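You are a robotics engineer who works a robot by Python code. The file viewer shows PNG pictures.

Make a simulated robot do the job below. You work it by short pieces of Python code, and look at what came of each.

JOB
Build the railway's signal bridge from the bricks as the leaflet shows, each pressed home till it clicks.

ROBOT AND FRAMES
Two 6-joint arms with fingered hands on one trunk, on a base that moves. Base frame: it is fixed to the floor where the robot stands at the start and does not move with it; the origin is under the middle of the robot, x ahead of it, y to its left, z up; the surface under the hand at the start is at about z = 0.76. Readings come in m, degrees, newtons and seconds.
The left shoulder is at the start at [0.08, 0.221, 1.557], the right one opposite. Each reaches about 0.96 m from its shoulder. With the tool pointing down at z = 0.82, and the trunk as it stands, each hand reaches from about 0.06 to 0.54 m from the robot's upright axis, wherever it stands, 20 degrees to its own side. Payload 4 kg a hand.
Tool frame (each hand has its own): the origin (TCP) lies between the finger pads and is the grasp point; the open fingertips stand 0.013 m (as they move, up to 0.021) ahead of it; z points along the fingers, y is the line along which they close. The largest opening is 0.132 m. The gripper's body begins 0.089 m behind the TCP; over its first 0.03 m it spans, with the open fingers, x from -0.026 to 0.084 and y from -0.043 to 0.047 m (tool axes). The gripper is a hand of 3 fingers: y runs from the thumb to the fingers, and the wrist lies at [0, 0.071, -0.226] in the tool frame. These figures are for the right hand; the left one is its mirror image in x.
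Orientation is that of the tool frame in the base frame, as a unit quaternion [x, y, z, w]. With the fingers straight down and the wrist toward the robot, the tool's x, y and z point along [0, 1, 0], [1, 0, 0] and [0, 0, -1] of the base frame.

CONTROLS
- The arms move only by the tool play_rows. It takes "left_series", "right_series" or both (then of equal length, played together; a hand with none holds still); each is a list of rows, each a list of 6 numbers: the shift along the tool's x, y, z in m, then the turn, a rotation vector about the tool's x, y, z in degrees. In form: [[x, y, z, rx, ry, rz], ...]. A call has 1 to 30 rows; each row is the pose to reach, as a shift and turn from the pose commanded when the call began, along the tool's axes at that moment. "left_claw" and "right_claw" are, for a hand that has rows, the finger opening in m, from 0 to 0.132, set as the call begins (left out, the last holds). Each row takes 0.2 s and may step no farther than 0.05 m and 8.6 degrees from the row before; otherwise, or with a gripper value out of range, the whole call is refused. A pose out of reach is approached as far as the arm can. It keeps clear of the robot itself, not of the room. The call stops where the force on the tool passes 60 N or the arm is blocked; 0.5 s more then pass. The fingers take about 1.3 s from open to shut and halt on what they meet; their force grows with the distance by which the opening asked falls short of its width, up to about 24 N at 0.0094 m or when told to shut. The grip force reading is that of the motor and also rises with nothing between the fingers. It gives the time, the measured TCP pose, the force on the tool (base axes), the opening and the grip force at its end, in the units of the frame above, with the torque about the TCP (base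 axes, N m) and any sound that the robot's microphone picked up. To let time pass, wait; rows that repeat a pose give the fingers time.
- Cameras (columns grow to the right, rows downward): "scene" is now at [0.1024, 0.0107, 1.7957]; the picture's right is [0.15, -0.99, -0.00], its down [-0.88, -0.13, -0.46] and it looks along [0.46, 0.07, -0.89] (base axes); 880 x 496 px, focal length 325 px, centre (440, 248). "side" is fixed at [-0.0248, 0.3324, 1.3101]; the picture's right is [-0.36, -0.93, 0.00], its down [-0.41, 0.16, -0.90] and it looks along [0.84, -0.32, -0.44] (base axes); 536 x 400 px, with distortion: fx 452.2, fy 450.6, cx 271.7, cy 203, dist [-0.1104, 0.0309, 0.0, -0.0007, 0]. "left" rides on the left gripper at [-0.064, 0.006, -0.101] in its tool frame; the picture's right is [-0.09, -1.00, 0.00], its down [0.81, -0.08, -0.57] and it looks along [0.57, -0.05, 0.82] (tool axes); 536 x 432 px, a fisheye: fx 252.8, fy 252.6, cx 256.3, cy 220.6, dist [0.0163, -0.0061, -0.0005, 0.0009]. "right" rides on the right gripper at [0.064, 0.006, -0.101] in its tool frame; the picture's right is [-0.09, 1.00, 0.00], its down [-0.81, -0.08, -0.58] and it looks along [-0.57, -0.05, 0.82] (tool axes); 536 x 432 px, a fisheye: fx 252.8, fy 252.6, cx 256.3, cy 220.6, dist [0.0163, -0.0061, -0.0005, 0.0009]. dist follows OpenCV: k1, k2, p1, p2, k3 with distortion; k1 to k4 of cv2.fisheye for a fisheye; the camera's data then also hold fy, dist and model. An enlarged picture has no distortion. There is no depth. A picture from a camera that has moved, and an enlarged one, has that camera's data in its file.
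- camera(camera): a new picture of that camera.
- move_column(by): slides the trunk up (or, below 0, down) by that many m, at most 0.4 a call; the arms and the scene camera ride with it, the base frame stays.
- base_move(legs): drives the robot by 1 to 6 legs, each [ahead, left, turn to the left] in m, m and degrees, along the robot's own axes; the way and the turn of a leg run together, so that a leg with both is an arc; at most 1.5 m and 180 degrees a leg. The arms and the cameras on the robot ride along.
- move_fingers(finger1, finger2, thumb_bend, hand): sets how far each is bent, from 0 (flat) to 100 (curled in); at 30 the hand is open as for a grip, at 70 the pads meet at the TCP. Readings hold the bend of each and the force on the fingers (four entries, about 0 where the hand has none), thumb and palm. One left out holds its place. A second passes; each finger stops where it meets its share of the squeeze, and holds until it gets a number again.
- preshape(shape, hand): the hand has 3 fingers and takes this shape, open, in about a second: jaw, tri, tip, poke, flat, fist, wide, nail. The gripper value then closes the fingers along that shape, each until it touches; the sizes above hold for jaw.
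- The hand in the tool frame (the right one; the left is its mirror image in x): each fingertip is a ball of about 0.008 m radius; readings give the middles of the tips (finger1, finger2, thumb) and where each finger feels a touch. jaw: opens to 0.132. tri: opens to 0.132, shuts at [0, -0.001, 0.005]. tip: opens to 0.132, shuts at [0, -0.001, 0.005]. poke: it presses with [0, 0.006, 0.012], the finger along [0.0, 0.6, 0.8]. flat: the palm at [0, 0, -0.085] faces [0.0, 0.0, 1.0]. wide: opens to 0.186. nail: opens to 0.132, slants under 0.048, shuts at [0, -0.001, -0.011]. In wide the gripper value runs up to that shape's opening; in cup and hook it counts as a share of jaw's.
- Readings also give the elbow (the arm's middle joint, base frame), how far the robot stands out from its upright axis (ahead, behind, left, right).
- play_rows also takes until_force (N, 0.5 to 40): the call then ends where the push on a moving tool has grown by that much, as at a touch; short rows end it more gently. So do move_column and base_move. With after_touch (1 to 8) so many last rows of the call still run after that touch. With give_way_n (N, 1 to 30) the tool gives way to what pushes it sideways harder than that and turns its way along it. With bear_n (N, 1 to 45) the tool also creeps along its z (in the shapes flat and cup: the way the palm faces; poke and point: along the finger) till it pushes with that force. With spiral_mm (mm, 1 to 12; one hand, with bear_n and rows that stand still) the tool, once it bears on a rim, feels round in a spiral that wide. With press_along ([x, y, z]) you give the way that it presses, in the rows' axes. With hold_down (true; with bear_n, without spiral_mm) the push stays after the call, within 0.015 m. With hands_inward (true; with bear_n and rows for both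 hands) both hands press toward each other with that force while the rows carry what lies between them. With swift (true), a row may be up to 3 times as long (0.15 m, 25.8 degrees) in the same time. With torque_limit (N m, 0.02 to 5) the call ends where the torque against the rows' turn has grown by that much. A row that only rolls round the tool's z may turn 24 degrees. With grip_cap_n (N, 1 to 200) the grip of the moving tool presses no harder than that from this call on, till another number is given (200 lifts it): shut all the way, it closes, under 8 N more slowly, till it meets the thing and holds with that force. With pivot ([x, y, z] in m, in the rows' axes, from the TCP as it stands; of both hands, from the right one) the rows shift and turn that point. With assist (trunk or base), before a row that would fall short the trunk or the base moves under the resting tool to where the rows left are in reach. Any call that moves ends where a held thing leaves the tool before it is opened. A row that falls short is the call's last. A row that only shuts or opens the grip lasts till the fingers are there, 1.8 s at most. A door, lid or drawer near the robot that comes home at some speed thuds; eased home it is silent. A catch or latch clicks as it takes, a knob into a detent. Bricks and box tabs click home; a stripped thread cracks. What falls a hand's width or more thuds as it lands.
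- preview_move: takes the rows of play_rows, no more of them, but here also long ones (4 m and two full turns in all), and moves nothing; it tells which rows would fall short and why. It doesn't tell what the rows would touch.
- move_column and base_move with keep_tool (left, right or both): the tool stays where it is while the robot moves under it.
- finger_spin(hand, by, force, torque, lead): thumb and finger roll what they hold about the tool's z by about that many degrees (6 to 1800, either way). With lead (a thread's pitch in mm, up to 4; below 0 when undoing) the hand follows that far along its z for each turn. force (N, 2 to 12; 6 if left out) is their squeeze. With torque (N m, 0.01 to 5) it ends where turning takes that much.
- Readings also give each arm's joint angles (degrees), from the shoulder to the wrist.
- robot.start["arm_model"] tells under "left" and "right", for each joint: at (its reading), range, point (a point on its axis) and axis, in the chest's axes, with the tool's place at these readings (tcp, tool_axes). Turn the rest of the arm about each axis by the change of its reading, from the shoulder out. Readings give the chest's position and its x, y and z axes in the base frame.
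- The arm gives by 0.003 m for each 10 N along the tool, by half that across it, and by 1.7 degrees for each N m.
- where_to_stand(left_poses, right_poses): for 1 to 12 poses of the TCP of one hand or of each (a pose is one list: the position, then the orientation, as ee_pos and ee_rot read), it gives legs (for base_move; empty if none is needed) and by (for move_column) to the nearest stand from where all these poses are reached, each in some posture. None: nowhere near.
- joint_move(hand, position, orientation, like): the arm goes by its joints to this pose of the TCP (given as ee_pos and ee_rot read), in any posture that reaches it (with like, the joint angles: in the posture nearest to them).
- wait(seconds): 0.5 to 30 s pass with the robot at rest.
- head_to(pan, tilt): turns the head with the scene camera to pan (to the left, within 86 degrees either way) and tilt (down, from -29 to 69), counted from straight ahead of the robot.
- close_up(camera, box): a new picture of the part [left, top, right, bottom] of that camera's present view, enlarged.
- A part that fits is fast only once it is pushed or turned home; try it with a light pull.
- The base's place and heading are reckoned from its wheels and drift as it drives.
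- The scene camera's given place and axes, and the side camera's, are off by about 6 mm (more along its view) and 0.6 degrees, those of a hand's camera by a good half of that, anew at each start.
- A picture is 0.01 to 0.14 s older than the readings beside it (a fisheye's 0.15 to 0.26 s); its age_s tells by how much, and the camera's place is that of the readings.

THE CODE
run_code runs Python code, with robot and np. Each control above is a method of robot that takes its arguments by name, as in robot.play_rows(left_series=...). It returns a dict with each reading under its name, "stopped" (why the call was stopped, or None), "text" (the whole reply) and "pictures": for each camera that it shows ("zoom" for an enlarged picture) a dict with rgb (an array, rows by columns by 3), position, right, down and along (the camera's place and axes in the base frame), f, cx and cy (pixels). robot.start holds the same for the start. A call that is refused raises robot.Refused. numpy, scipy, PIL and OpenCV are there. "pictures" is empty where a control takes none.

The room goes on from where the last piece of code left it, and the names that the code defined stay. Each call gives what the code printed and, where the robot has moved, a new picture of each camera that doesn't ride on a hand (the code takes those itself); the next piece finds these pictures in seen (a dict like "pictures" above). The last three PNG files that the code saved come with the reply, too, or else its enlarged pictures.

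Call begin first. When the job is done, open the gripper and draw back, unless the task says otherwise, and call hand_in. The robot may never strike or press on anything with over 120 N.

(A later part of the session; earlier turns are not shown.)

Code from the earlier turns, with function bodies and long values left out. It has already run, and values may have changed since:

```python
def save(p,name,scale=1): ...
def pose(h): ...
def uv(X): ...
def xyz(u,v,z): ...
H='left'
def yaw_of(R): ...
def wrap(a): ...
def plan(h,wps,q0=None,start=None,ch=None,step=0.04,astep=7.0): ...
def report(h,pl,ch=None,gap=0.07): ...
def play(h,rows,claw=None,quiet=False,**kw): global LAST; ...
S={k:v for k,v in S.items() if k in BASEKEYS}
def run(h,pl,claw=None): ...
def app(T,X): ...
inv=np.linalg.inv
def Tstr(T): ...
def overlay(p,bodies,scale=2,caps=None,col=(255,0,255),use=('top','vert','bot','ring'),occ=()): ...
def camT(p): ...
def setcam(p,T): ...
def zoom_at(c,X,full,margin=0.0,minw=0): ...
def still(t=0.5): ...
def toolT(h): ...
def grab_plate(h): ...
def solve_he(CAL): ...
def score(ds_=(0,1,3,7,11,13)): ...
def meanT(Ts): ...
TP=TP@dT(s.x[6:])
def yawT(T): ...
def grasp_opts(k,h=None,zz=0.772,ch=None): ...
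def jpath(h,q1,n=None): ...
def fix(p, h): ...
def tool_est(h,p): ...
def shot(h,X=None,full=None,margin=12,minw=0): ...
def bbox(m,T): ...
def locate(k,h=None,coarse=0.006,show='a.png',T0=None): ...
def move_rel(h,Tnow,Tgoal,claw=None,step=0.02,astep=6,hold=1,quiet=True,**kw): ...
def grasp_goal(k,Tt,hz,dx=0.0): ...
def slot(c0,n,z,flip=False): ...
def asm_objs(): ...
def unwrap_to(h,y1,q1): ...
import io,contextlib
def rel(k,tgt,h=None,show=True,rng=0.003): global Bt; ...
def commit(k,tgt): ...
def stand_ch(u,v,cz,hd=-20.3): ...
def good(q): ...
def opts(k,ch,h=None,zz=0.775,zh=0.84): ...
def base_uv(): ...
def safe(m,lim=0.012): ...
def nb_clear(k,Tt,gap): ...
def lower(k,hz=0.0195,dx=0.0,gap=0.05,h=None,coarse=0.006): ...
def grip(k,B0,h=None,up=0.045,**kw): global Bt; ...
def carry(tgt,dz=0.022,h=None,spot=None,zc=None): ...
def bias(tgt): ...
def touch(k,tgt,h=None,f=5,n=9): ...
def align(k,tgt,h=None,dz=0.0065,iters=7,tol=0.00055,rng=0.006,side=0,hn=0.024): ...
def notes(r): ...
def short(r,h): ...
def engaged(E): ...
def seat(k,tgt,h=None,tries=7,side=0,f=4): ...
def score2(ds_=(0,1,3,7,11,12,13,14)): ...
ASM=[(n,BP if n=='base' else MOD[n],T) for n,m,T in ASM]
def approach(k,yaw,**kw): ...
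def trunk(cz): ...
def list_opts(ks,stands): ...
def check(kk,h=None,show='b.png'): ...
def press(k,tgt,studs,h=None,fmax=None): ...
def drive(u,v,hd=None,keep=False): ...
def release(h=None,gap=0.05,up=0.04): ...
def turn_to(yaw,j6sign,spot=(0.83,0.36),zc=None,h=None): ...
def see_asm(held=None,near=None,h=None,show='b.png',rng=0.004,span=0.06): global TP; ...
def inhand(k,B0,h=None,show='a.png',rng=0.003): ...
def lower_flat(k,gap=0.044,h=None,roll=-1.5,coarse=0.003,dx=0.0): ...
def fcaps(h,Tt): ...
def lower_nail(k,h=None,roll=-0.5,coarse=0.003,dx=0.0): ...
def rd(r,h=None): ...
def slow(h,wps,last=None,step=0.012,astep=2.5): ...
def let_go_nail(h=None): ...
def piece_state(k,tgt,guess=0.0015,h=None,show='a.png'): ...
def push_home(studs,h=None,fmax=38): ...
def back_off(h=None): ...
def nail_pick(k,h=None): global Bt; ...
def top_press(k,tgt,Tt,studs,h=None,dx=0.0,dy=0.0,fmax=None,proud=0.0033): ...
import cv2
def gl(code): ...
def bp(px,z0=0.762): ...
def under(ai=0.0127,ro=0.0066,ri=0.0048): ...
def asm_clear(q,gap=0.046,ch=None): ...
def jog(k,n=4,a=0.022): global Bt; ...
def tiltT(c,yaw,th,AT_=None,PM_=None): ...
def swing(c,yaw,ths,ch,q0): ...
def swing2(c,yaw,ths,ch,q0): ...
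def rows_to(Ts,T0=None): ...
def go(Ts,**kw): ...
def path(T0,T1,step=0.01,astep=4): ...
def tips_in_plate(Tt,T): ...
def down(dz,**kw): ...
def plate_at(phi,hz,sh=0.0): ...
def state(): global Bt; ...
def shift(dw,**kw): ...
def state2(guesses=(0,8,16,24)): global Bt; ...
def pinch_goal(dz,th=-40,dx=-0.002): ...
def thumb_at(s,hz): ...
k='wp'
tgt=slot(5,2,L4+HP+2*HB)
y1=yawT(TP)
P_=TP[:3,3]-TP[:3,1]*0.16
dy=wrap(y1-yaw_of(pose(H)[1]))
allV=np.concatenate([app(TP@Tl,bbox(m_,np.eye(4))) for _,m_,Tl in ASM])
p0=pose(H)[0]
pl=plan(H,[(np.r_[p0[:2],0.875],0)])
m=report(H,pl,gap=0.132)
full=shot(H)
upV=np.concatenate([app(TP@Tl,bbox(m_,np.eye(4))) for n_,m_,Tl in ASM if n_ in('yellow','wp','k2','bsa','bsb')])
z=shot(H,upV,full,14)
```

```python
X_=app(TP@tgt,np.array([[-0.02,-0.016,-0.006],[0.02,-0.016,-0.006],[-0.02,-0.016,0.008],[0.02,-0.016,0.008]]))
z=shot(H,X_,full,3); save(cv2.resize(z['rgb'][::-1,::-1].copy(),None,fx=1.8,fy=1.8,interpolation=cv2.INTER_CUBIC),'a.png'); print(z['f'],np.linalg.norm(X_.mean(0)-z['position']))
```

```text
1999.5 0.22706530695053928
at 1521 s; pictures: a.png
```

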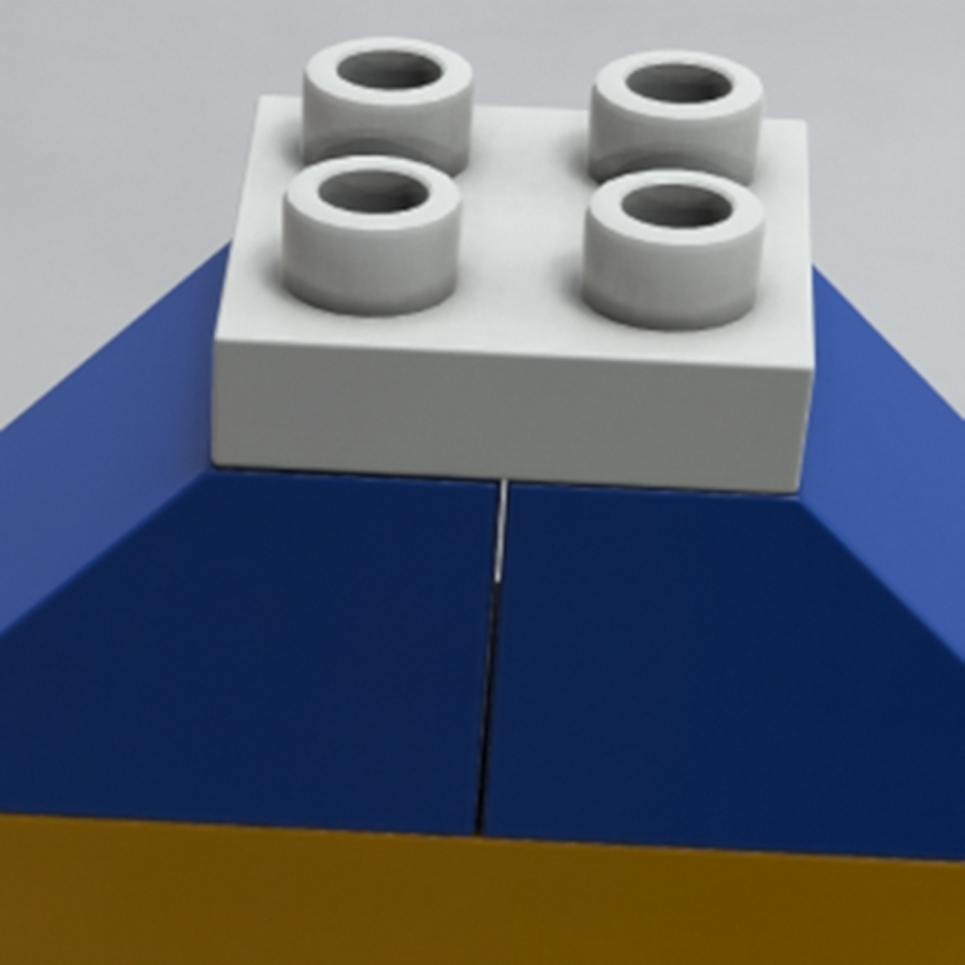

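```python
pl=plan(H,[(xyz(0.47,0.32,0.90),-20),(xyz(0.46,0.34,0.97),-12)]); m=report(H,pl,gap=0.132); assert safe(m); run(H,pl,claw=0.05); still()
drive(0.32,0.28,keep=False)
dy=wrap(yawT(TP)-90-yaw_of(pose(H)[1]))
pl=plan(H,[(np.r_[TP[:2,3],0.97],dy),(np.r_[TP[:2,3],0.945],0)]); m=report(H,pl,gap=0.05); assert safe(m); run(H,pl); still()
with contextlib.redirect_stdout(io.StringIO()): Tt,i2=see_asm(None,tgt[:3,3],show='b.png',rng=0.006)
print(i2['inl'],Tstr(TP),np.round((inv(TP@tgt)@Tt)[:3,3]*1000,1))
```

```text
plan n=5 tilt 0 dqmax 9 end err 0.0000 q [-32, -17, 0, 130, -40, -100, -114] {'leaf': (0.223, 'finger'), 'wall': (0.317, 'upper'), 'back': (0.642, 'wrist'), 'struct': (0.136, 'wrist'), 'table': (0.111, 'finger')}
left t=1522.7 pos [0.5534 0.1532 0.9677] yaw -154.11 F [-0.7, -0.5, 0.4] gap 0.0545 grip 0.0 stopped: None
base [0.3226 0.2756] -19.2 None hand [0.666  0.4225 0.9674]
plan n=10 tilt 0 dqmax 4 end err 0.0000 q [-51, -10, 0, 120, -24, -77, -143] {'leaf': (0.16, 'finger'), 'wall': (0.235, 'upper'), 'back': (0.469, 'wrist'), 'struct': (0.034, 'finger'), 'table': (0.17, 'finger')}
left t=1528.4 pos [ 0.7111 -0.0008  0.947 ] yaw 148.31 F [-0.2, -0.1, -0.3] gap 0.0501 grip 0.1 stopped: None
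0.58 xyz[mm] [710.5   -0.88 762.76] yaw -121.79 pitch 0.08 roll -0.06 [-1.9  0.4 56.8]
at 1529 s; pictures: scene, side, b.png
```

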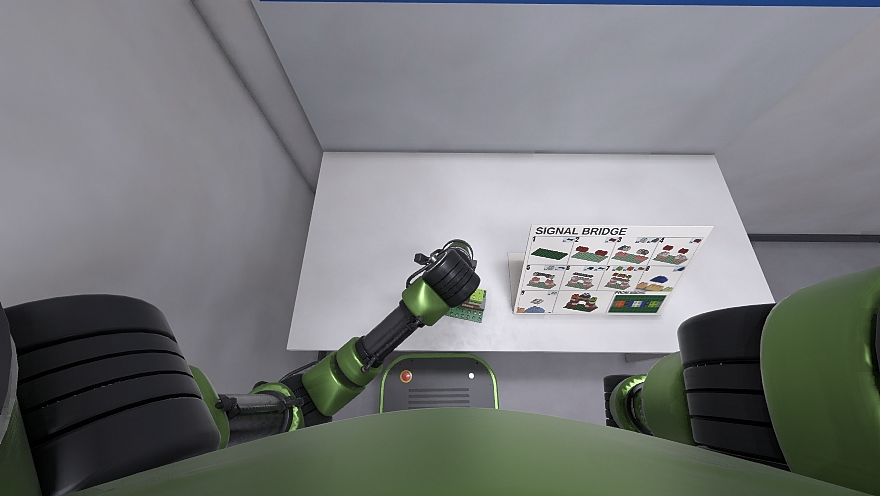

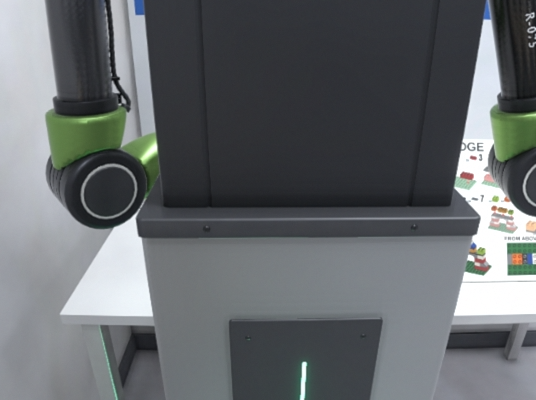

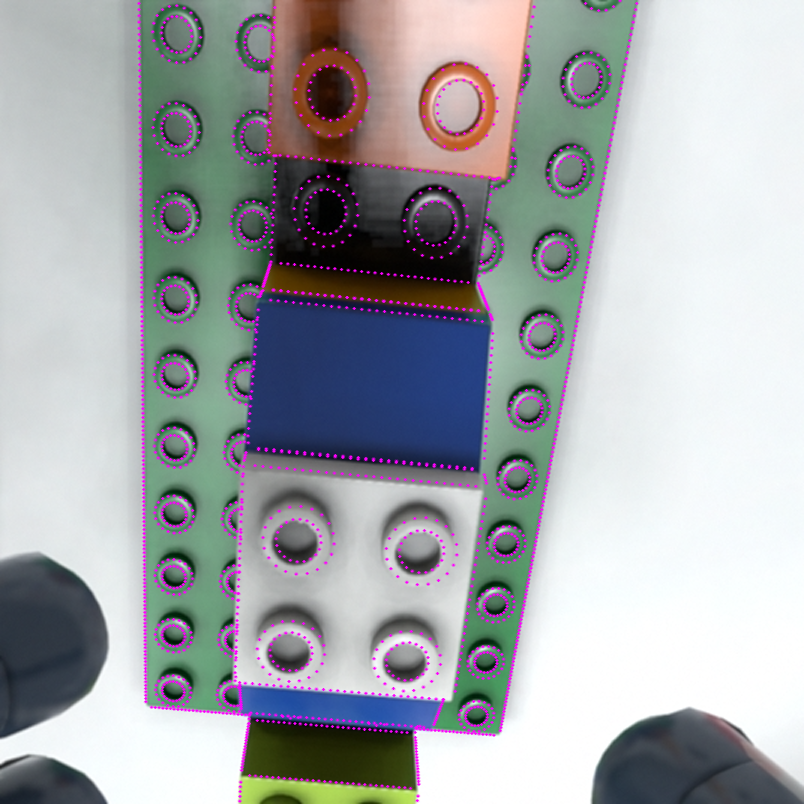

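```python
c=top_press(k,tgt,Tt,4,fmax=22,proud=0.0003)
Tt,E=piece_state(k,tgt,0)
```

```text
tool over slot [-1.2 -1.4 28.9] 0.6
left t=1539.0 pos [ 0.7104 -0.0038  0.91  ] yaw 148.41 F [0.0, 0.1, 1.0] gap 0.0 grip 23.9 stopped: stopped in row 8 (force)
  F [-1.0, -0.3, 0.9] ff [0.0, 0.0, 0.1, 0.0, 0.1, 0.0] tips [[-0.0122, 0.0035, 0.0027], [0.0128, 0.0034, 0.0029], [-0.0005, 0.0012, 0.0017]] touch None
[0.7104, -0.0037, 0.91]
left t=1541.0 pos [ 0.7095 -0.0038  0.9084] yaw 148.41 F [1.1, -1.8, 10.2] gap 0.0 grip 23.6 stopped: None
  F [1.1, -1.8, 10.2] ff [0.1, 0.0, 0.0, 0.0, 0.0, 0.0] tips [[-0.0119, 0.0018, 0.0033], [0.0128, 0.0034, 0.0029], [-0.0005, 0.0012, 0.0017]] touch None
left t=1542.2 pos [ 0.709  -0.0053  0.9088] yaw 148.31 F [3.0, 1.5, 17.3] gap 0.0 grip 6.5 stopped: None
left t=1543.4 pos [ 0.7106 -0.0044  0.9085] yaw 148.41 F [1.3, 1.3, 19.5] gap 0.0 grip 16.4 stopped: None
left t=1544.6 pos [ 0.7097 -0.0044  0.9088] yaw 148.31 F [2.0, 2.2, 23.3] gap 0.0 grip 4.7 stopped: None
  F [2.0, 2.2, 23.3] ff [0.0, 0.0, 0.0, 0.0, 30.6, 0.1] tips [[-0.0117, 0.0037, 0.0026], [0.0118, 0.0025, 0.0023], [0.0007, 0.0008, 0.0008]] touch [None, None, [0.0016, 0.0009, 0.0049]]
no click [1.5, 1.7, 22.2] [0.7098, -0.0045, 0.9089]
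piece wp xyz[mm] [ 0.55 -0.51 -0.34] yaw 0.51 pitch 0.34 roll 0.41 0.97 0.57
at 1548 s; pictures: scene, side, a.png
```

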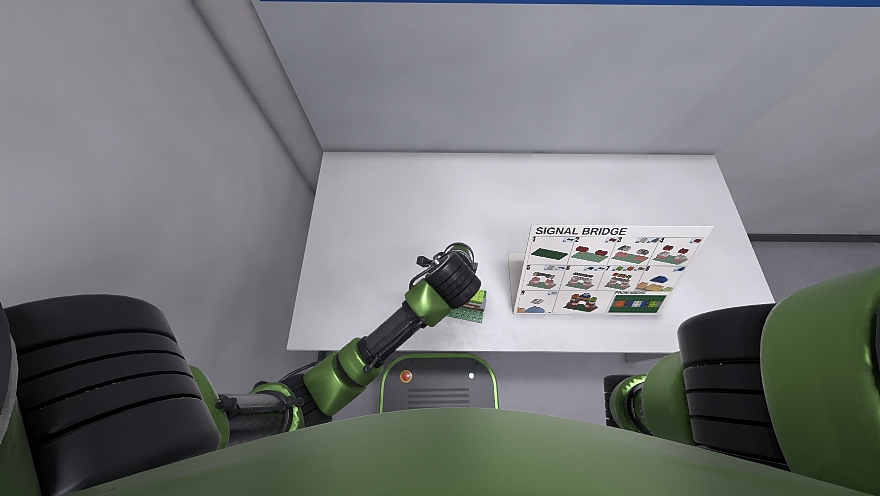

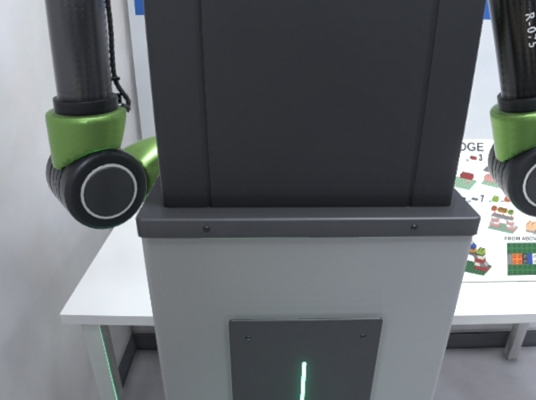

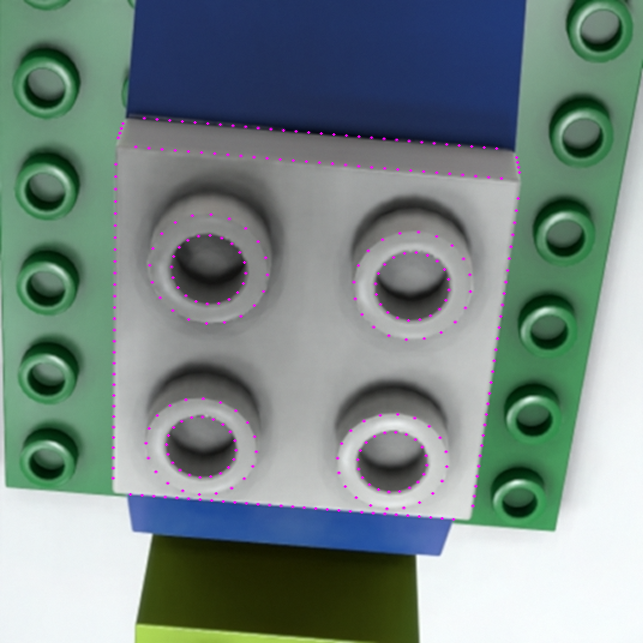

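```python
p0,R=pose(H)
pl=plan(H,[(np.r_[p0[:2],0.97],0),(xyz(0.66,0.42,0.97),60)]); m=report(H,pl,gap=0.05); assert safe(m); run(H,pl); still()
play(H,[[0]*6]*3,claw=0.132,quiet=True); still(1.0)
drive(0.12,0.20,keep=False)
P_=TP[:3,3]-TP[:3,1]*0.16; P_[2]=0.875
dy=wrap(yawT(TP)-yaw_of(pose(H)[1]))
pl=plan(H,[(np.r_[P_[:2],0.90],dy*0.6),(P_,dy*0.4)]); m=report(H,pl,gap=0.132); assert safe(m); run(H,pl); still()
full=shot(H)
z=shot(H,allV,full,8); save(cv2.resize(z['rgb'][::-1,::-1].copy(),None,fx=1.8,fy=1.8,interpolation=cv2.INTER_CUBIC),'a.png')
z=shot(H,X_,full,5); save(cv2.resize(z['rgb'][::-1,::-1].copy(),None,fx=1.6,fy=1.6,interpolation=cv2.INTER_CUBIC),'b.png')
```

```text
plan n=11 tilt 0 dqmax 5 end err 0.0000 q [-33, -17, 0, 130, -40, -102, -111] {'leaf': (0.157, 'finger'), 'wall': (0.234, 'upper'), 'back': (0.469, 'finger'), 'struct': (0.036, 'finger'), 'table': (0.174, 'finger')}
left t=1551.0 pos [0.7671 0.1581 0.9714] yaw -151.75 F [-0.3, 0.7, -0.3] gap 0.0488 grip 0.0 stopped: None
base [0.1204 0.2035] -19.3 None hand [0.4525 0.3453 0.9708]
plan n=5 tilt 0 dqmax 9 end err 0.0000 q [-37, -2, 0, 100, -39, -111, -76] {'leaf': (0.196, 'finger'), 'wall': (0.324, 'upper'), 'back': (0.63, 'wrist'), 'struct': (0.118, 'finger'), 'table': (0.1, 'finger')}
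left t=1558.9 pos [0.5765 0.0806 0.8738] yaw -122.16 F [0.2, 0.3, 0.3] gap 0.1319 grip 0.1 stopped: None
at 1559 s; pictures: scene, side, a.png, b.png
```

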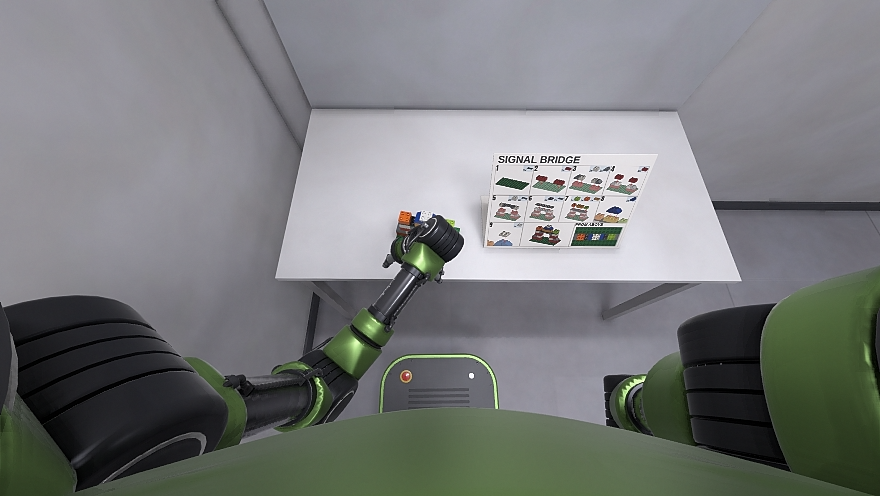

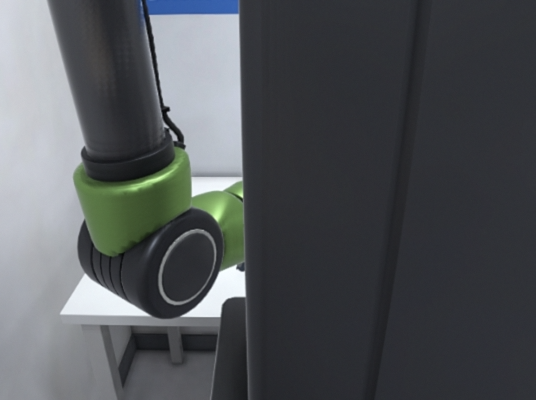

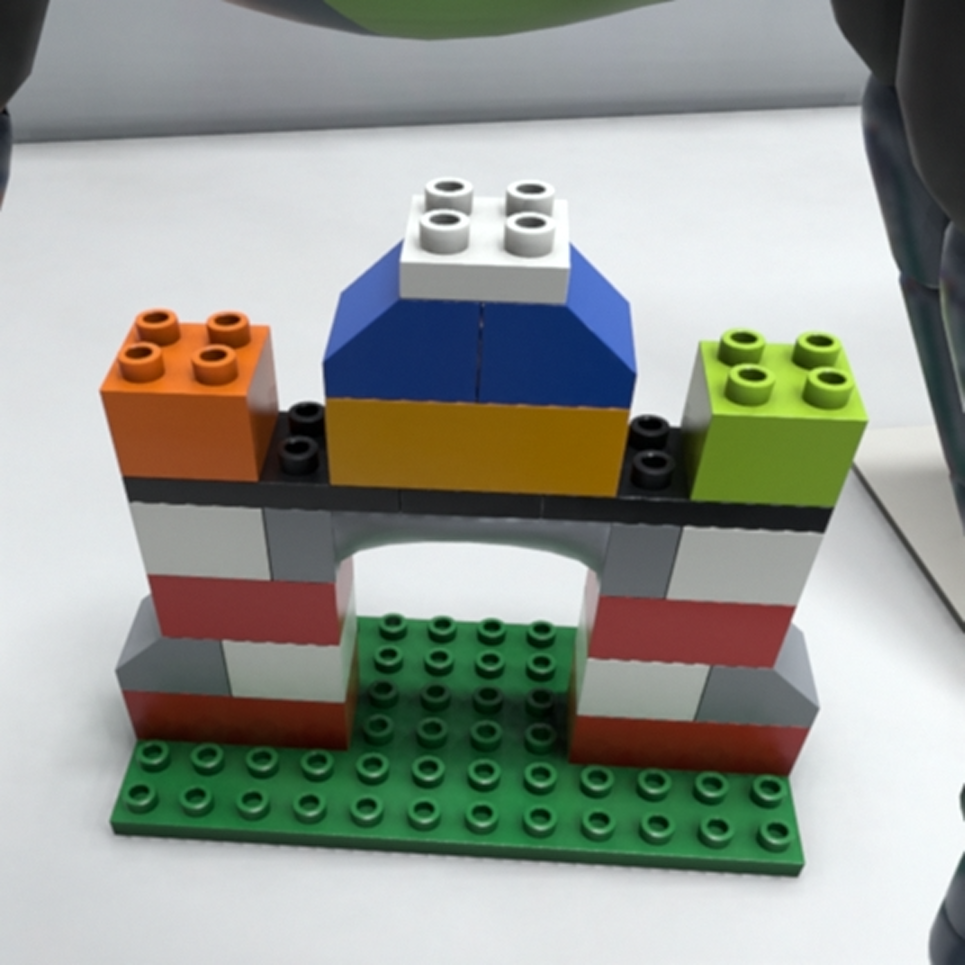

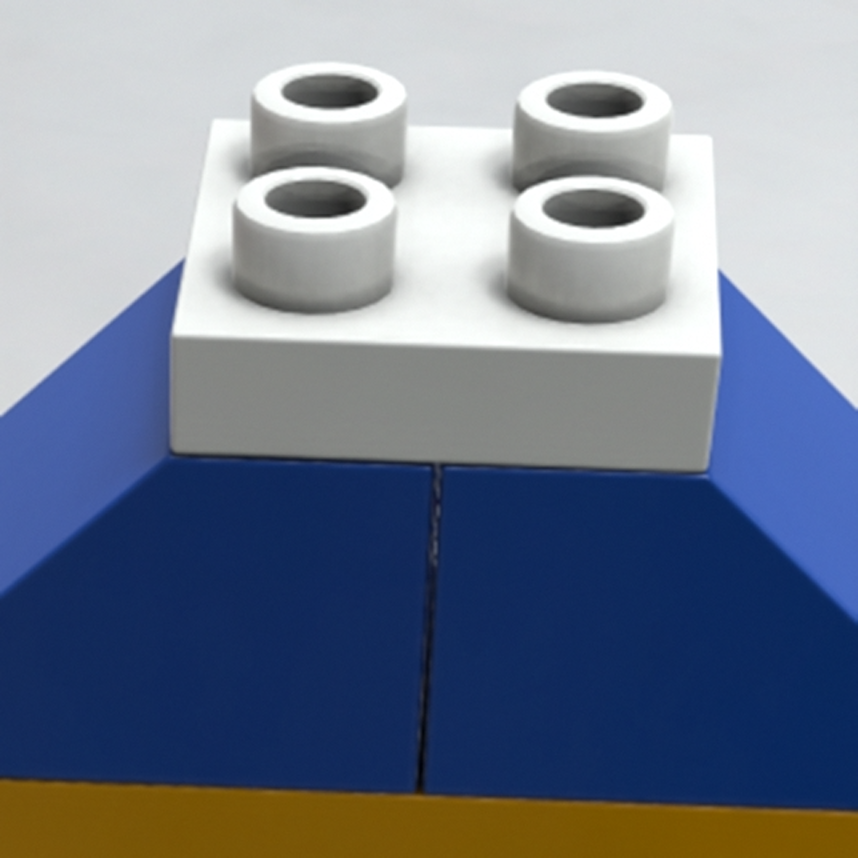

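```python
pl=plan(H,[(xyz(0.47,0.33,0.90),-20),(xyz(0.46,0.42,0.98),-10)]); m=report(H,pl,gap=0.132); assert safe(m); run(H,pl); r=still(1.0)
print(uv(pose(H)[0]),r['left_finger_gap'],r['right_finger_gap'],r['left_ft_force'])
r=robot.close_up(camera='scene',box=[370,135,680,280]); save(r['pictures']['zoom']['rgb'],'a.png')
```

```text
plan n=7 tilt 0 dqmax 8 end err 0.0000 q [-16, -21, 0, 134, -35, -92, -125] {'leaf': (0.221, 'finger'), 'wall': (0.317, 'upper'), 'back': (0.639, 'wrist'), 'struct': (0.132, 'wrist'), 'table': (0.108, 'finger')}
left t=1561.4 pos [0.5748 0.2303 0.9805] yaw -151.85 F [-0.2, -0.3, 0.3] gap 0.1319 grip 0.0 stopped: None
[0.4541 0.4211 0.9805] 0.1319 0.1319 [-0.1, 0.2, -0.4]
at 1562 s; pictures: scene, side, a.png
```

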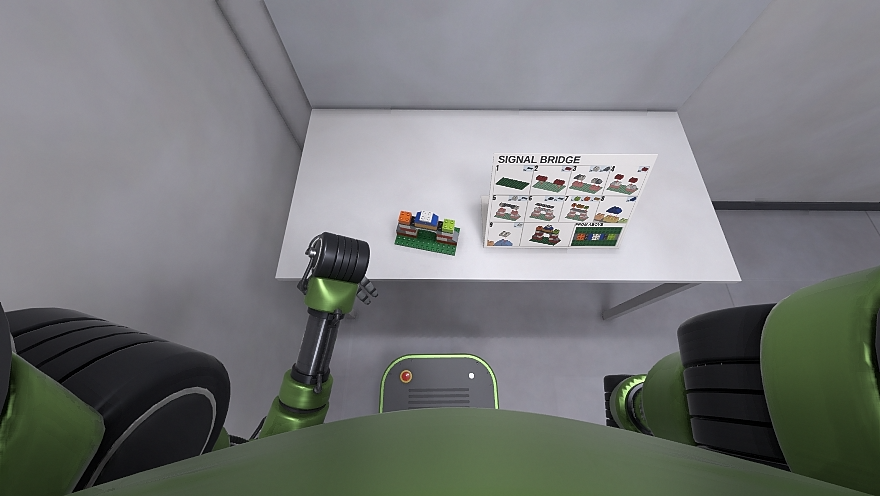

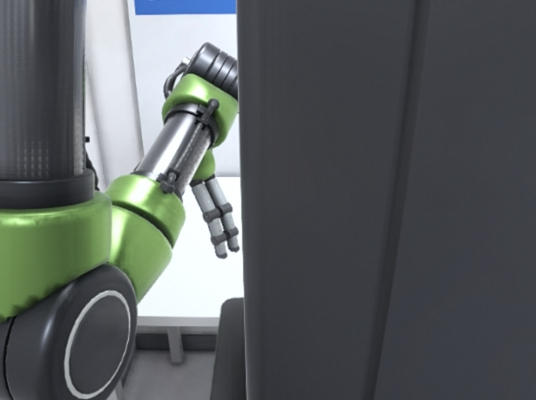

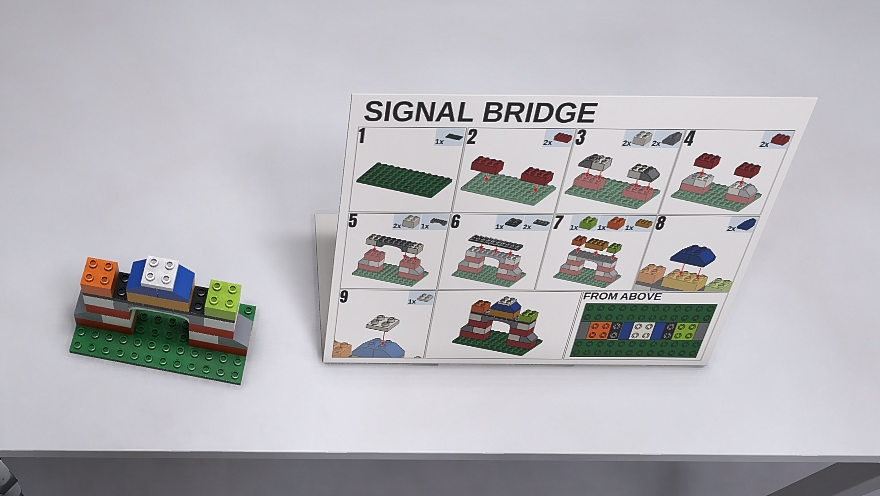

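Request:
hand_in()

```text
Handed in.
```

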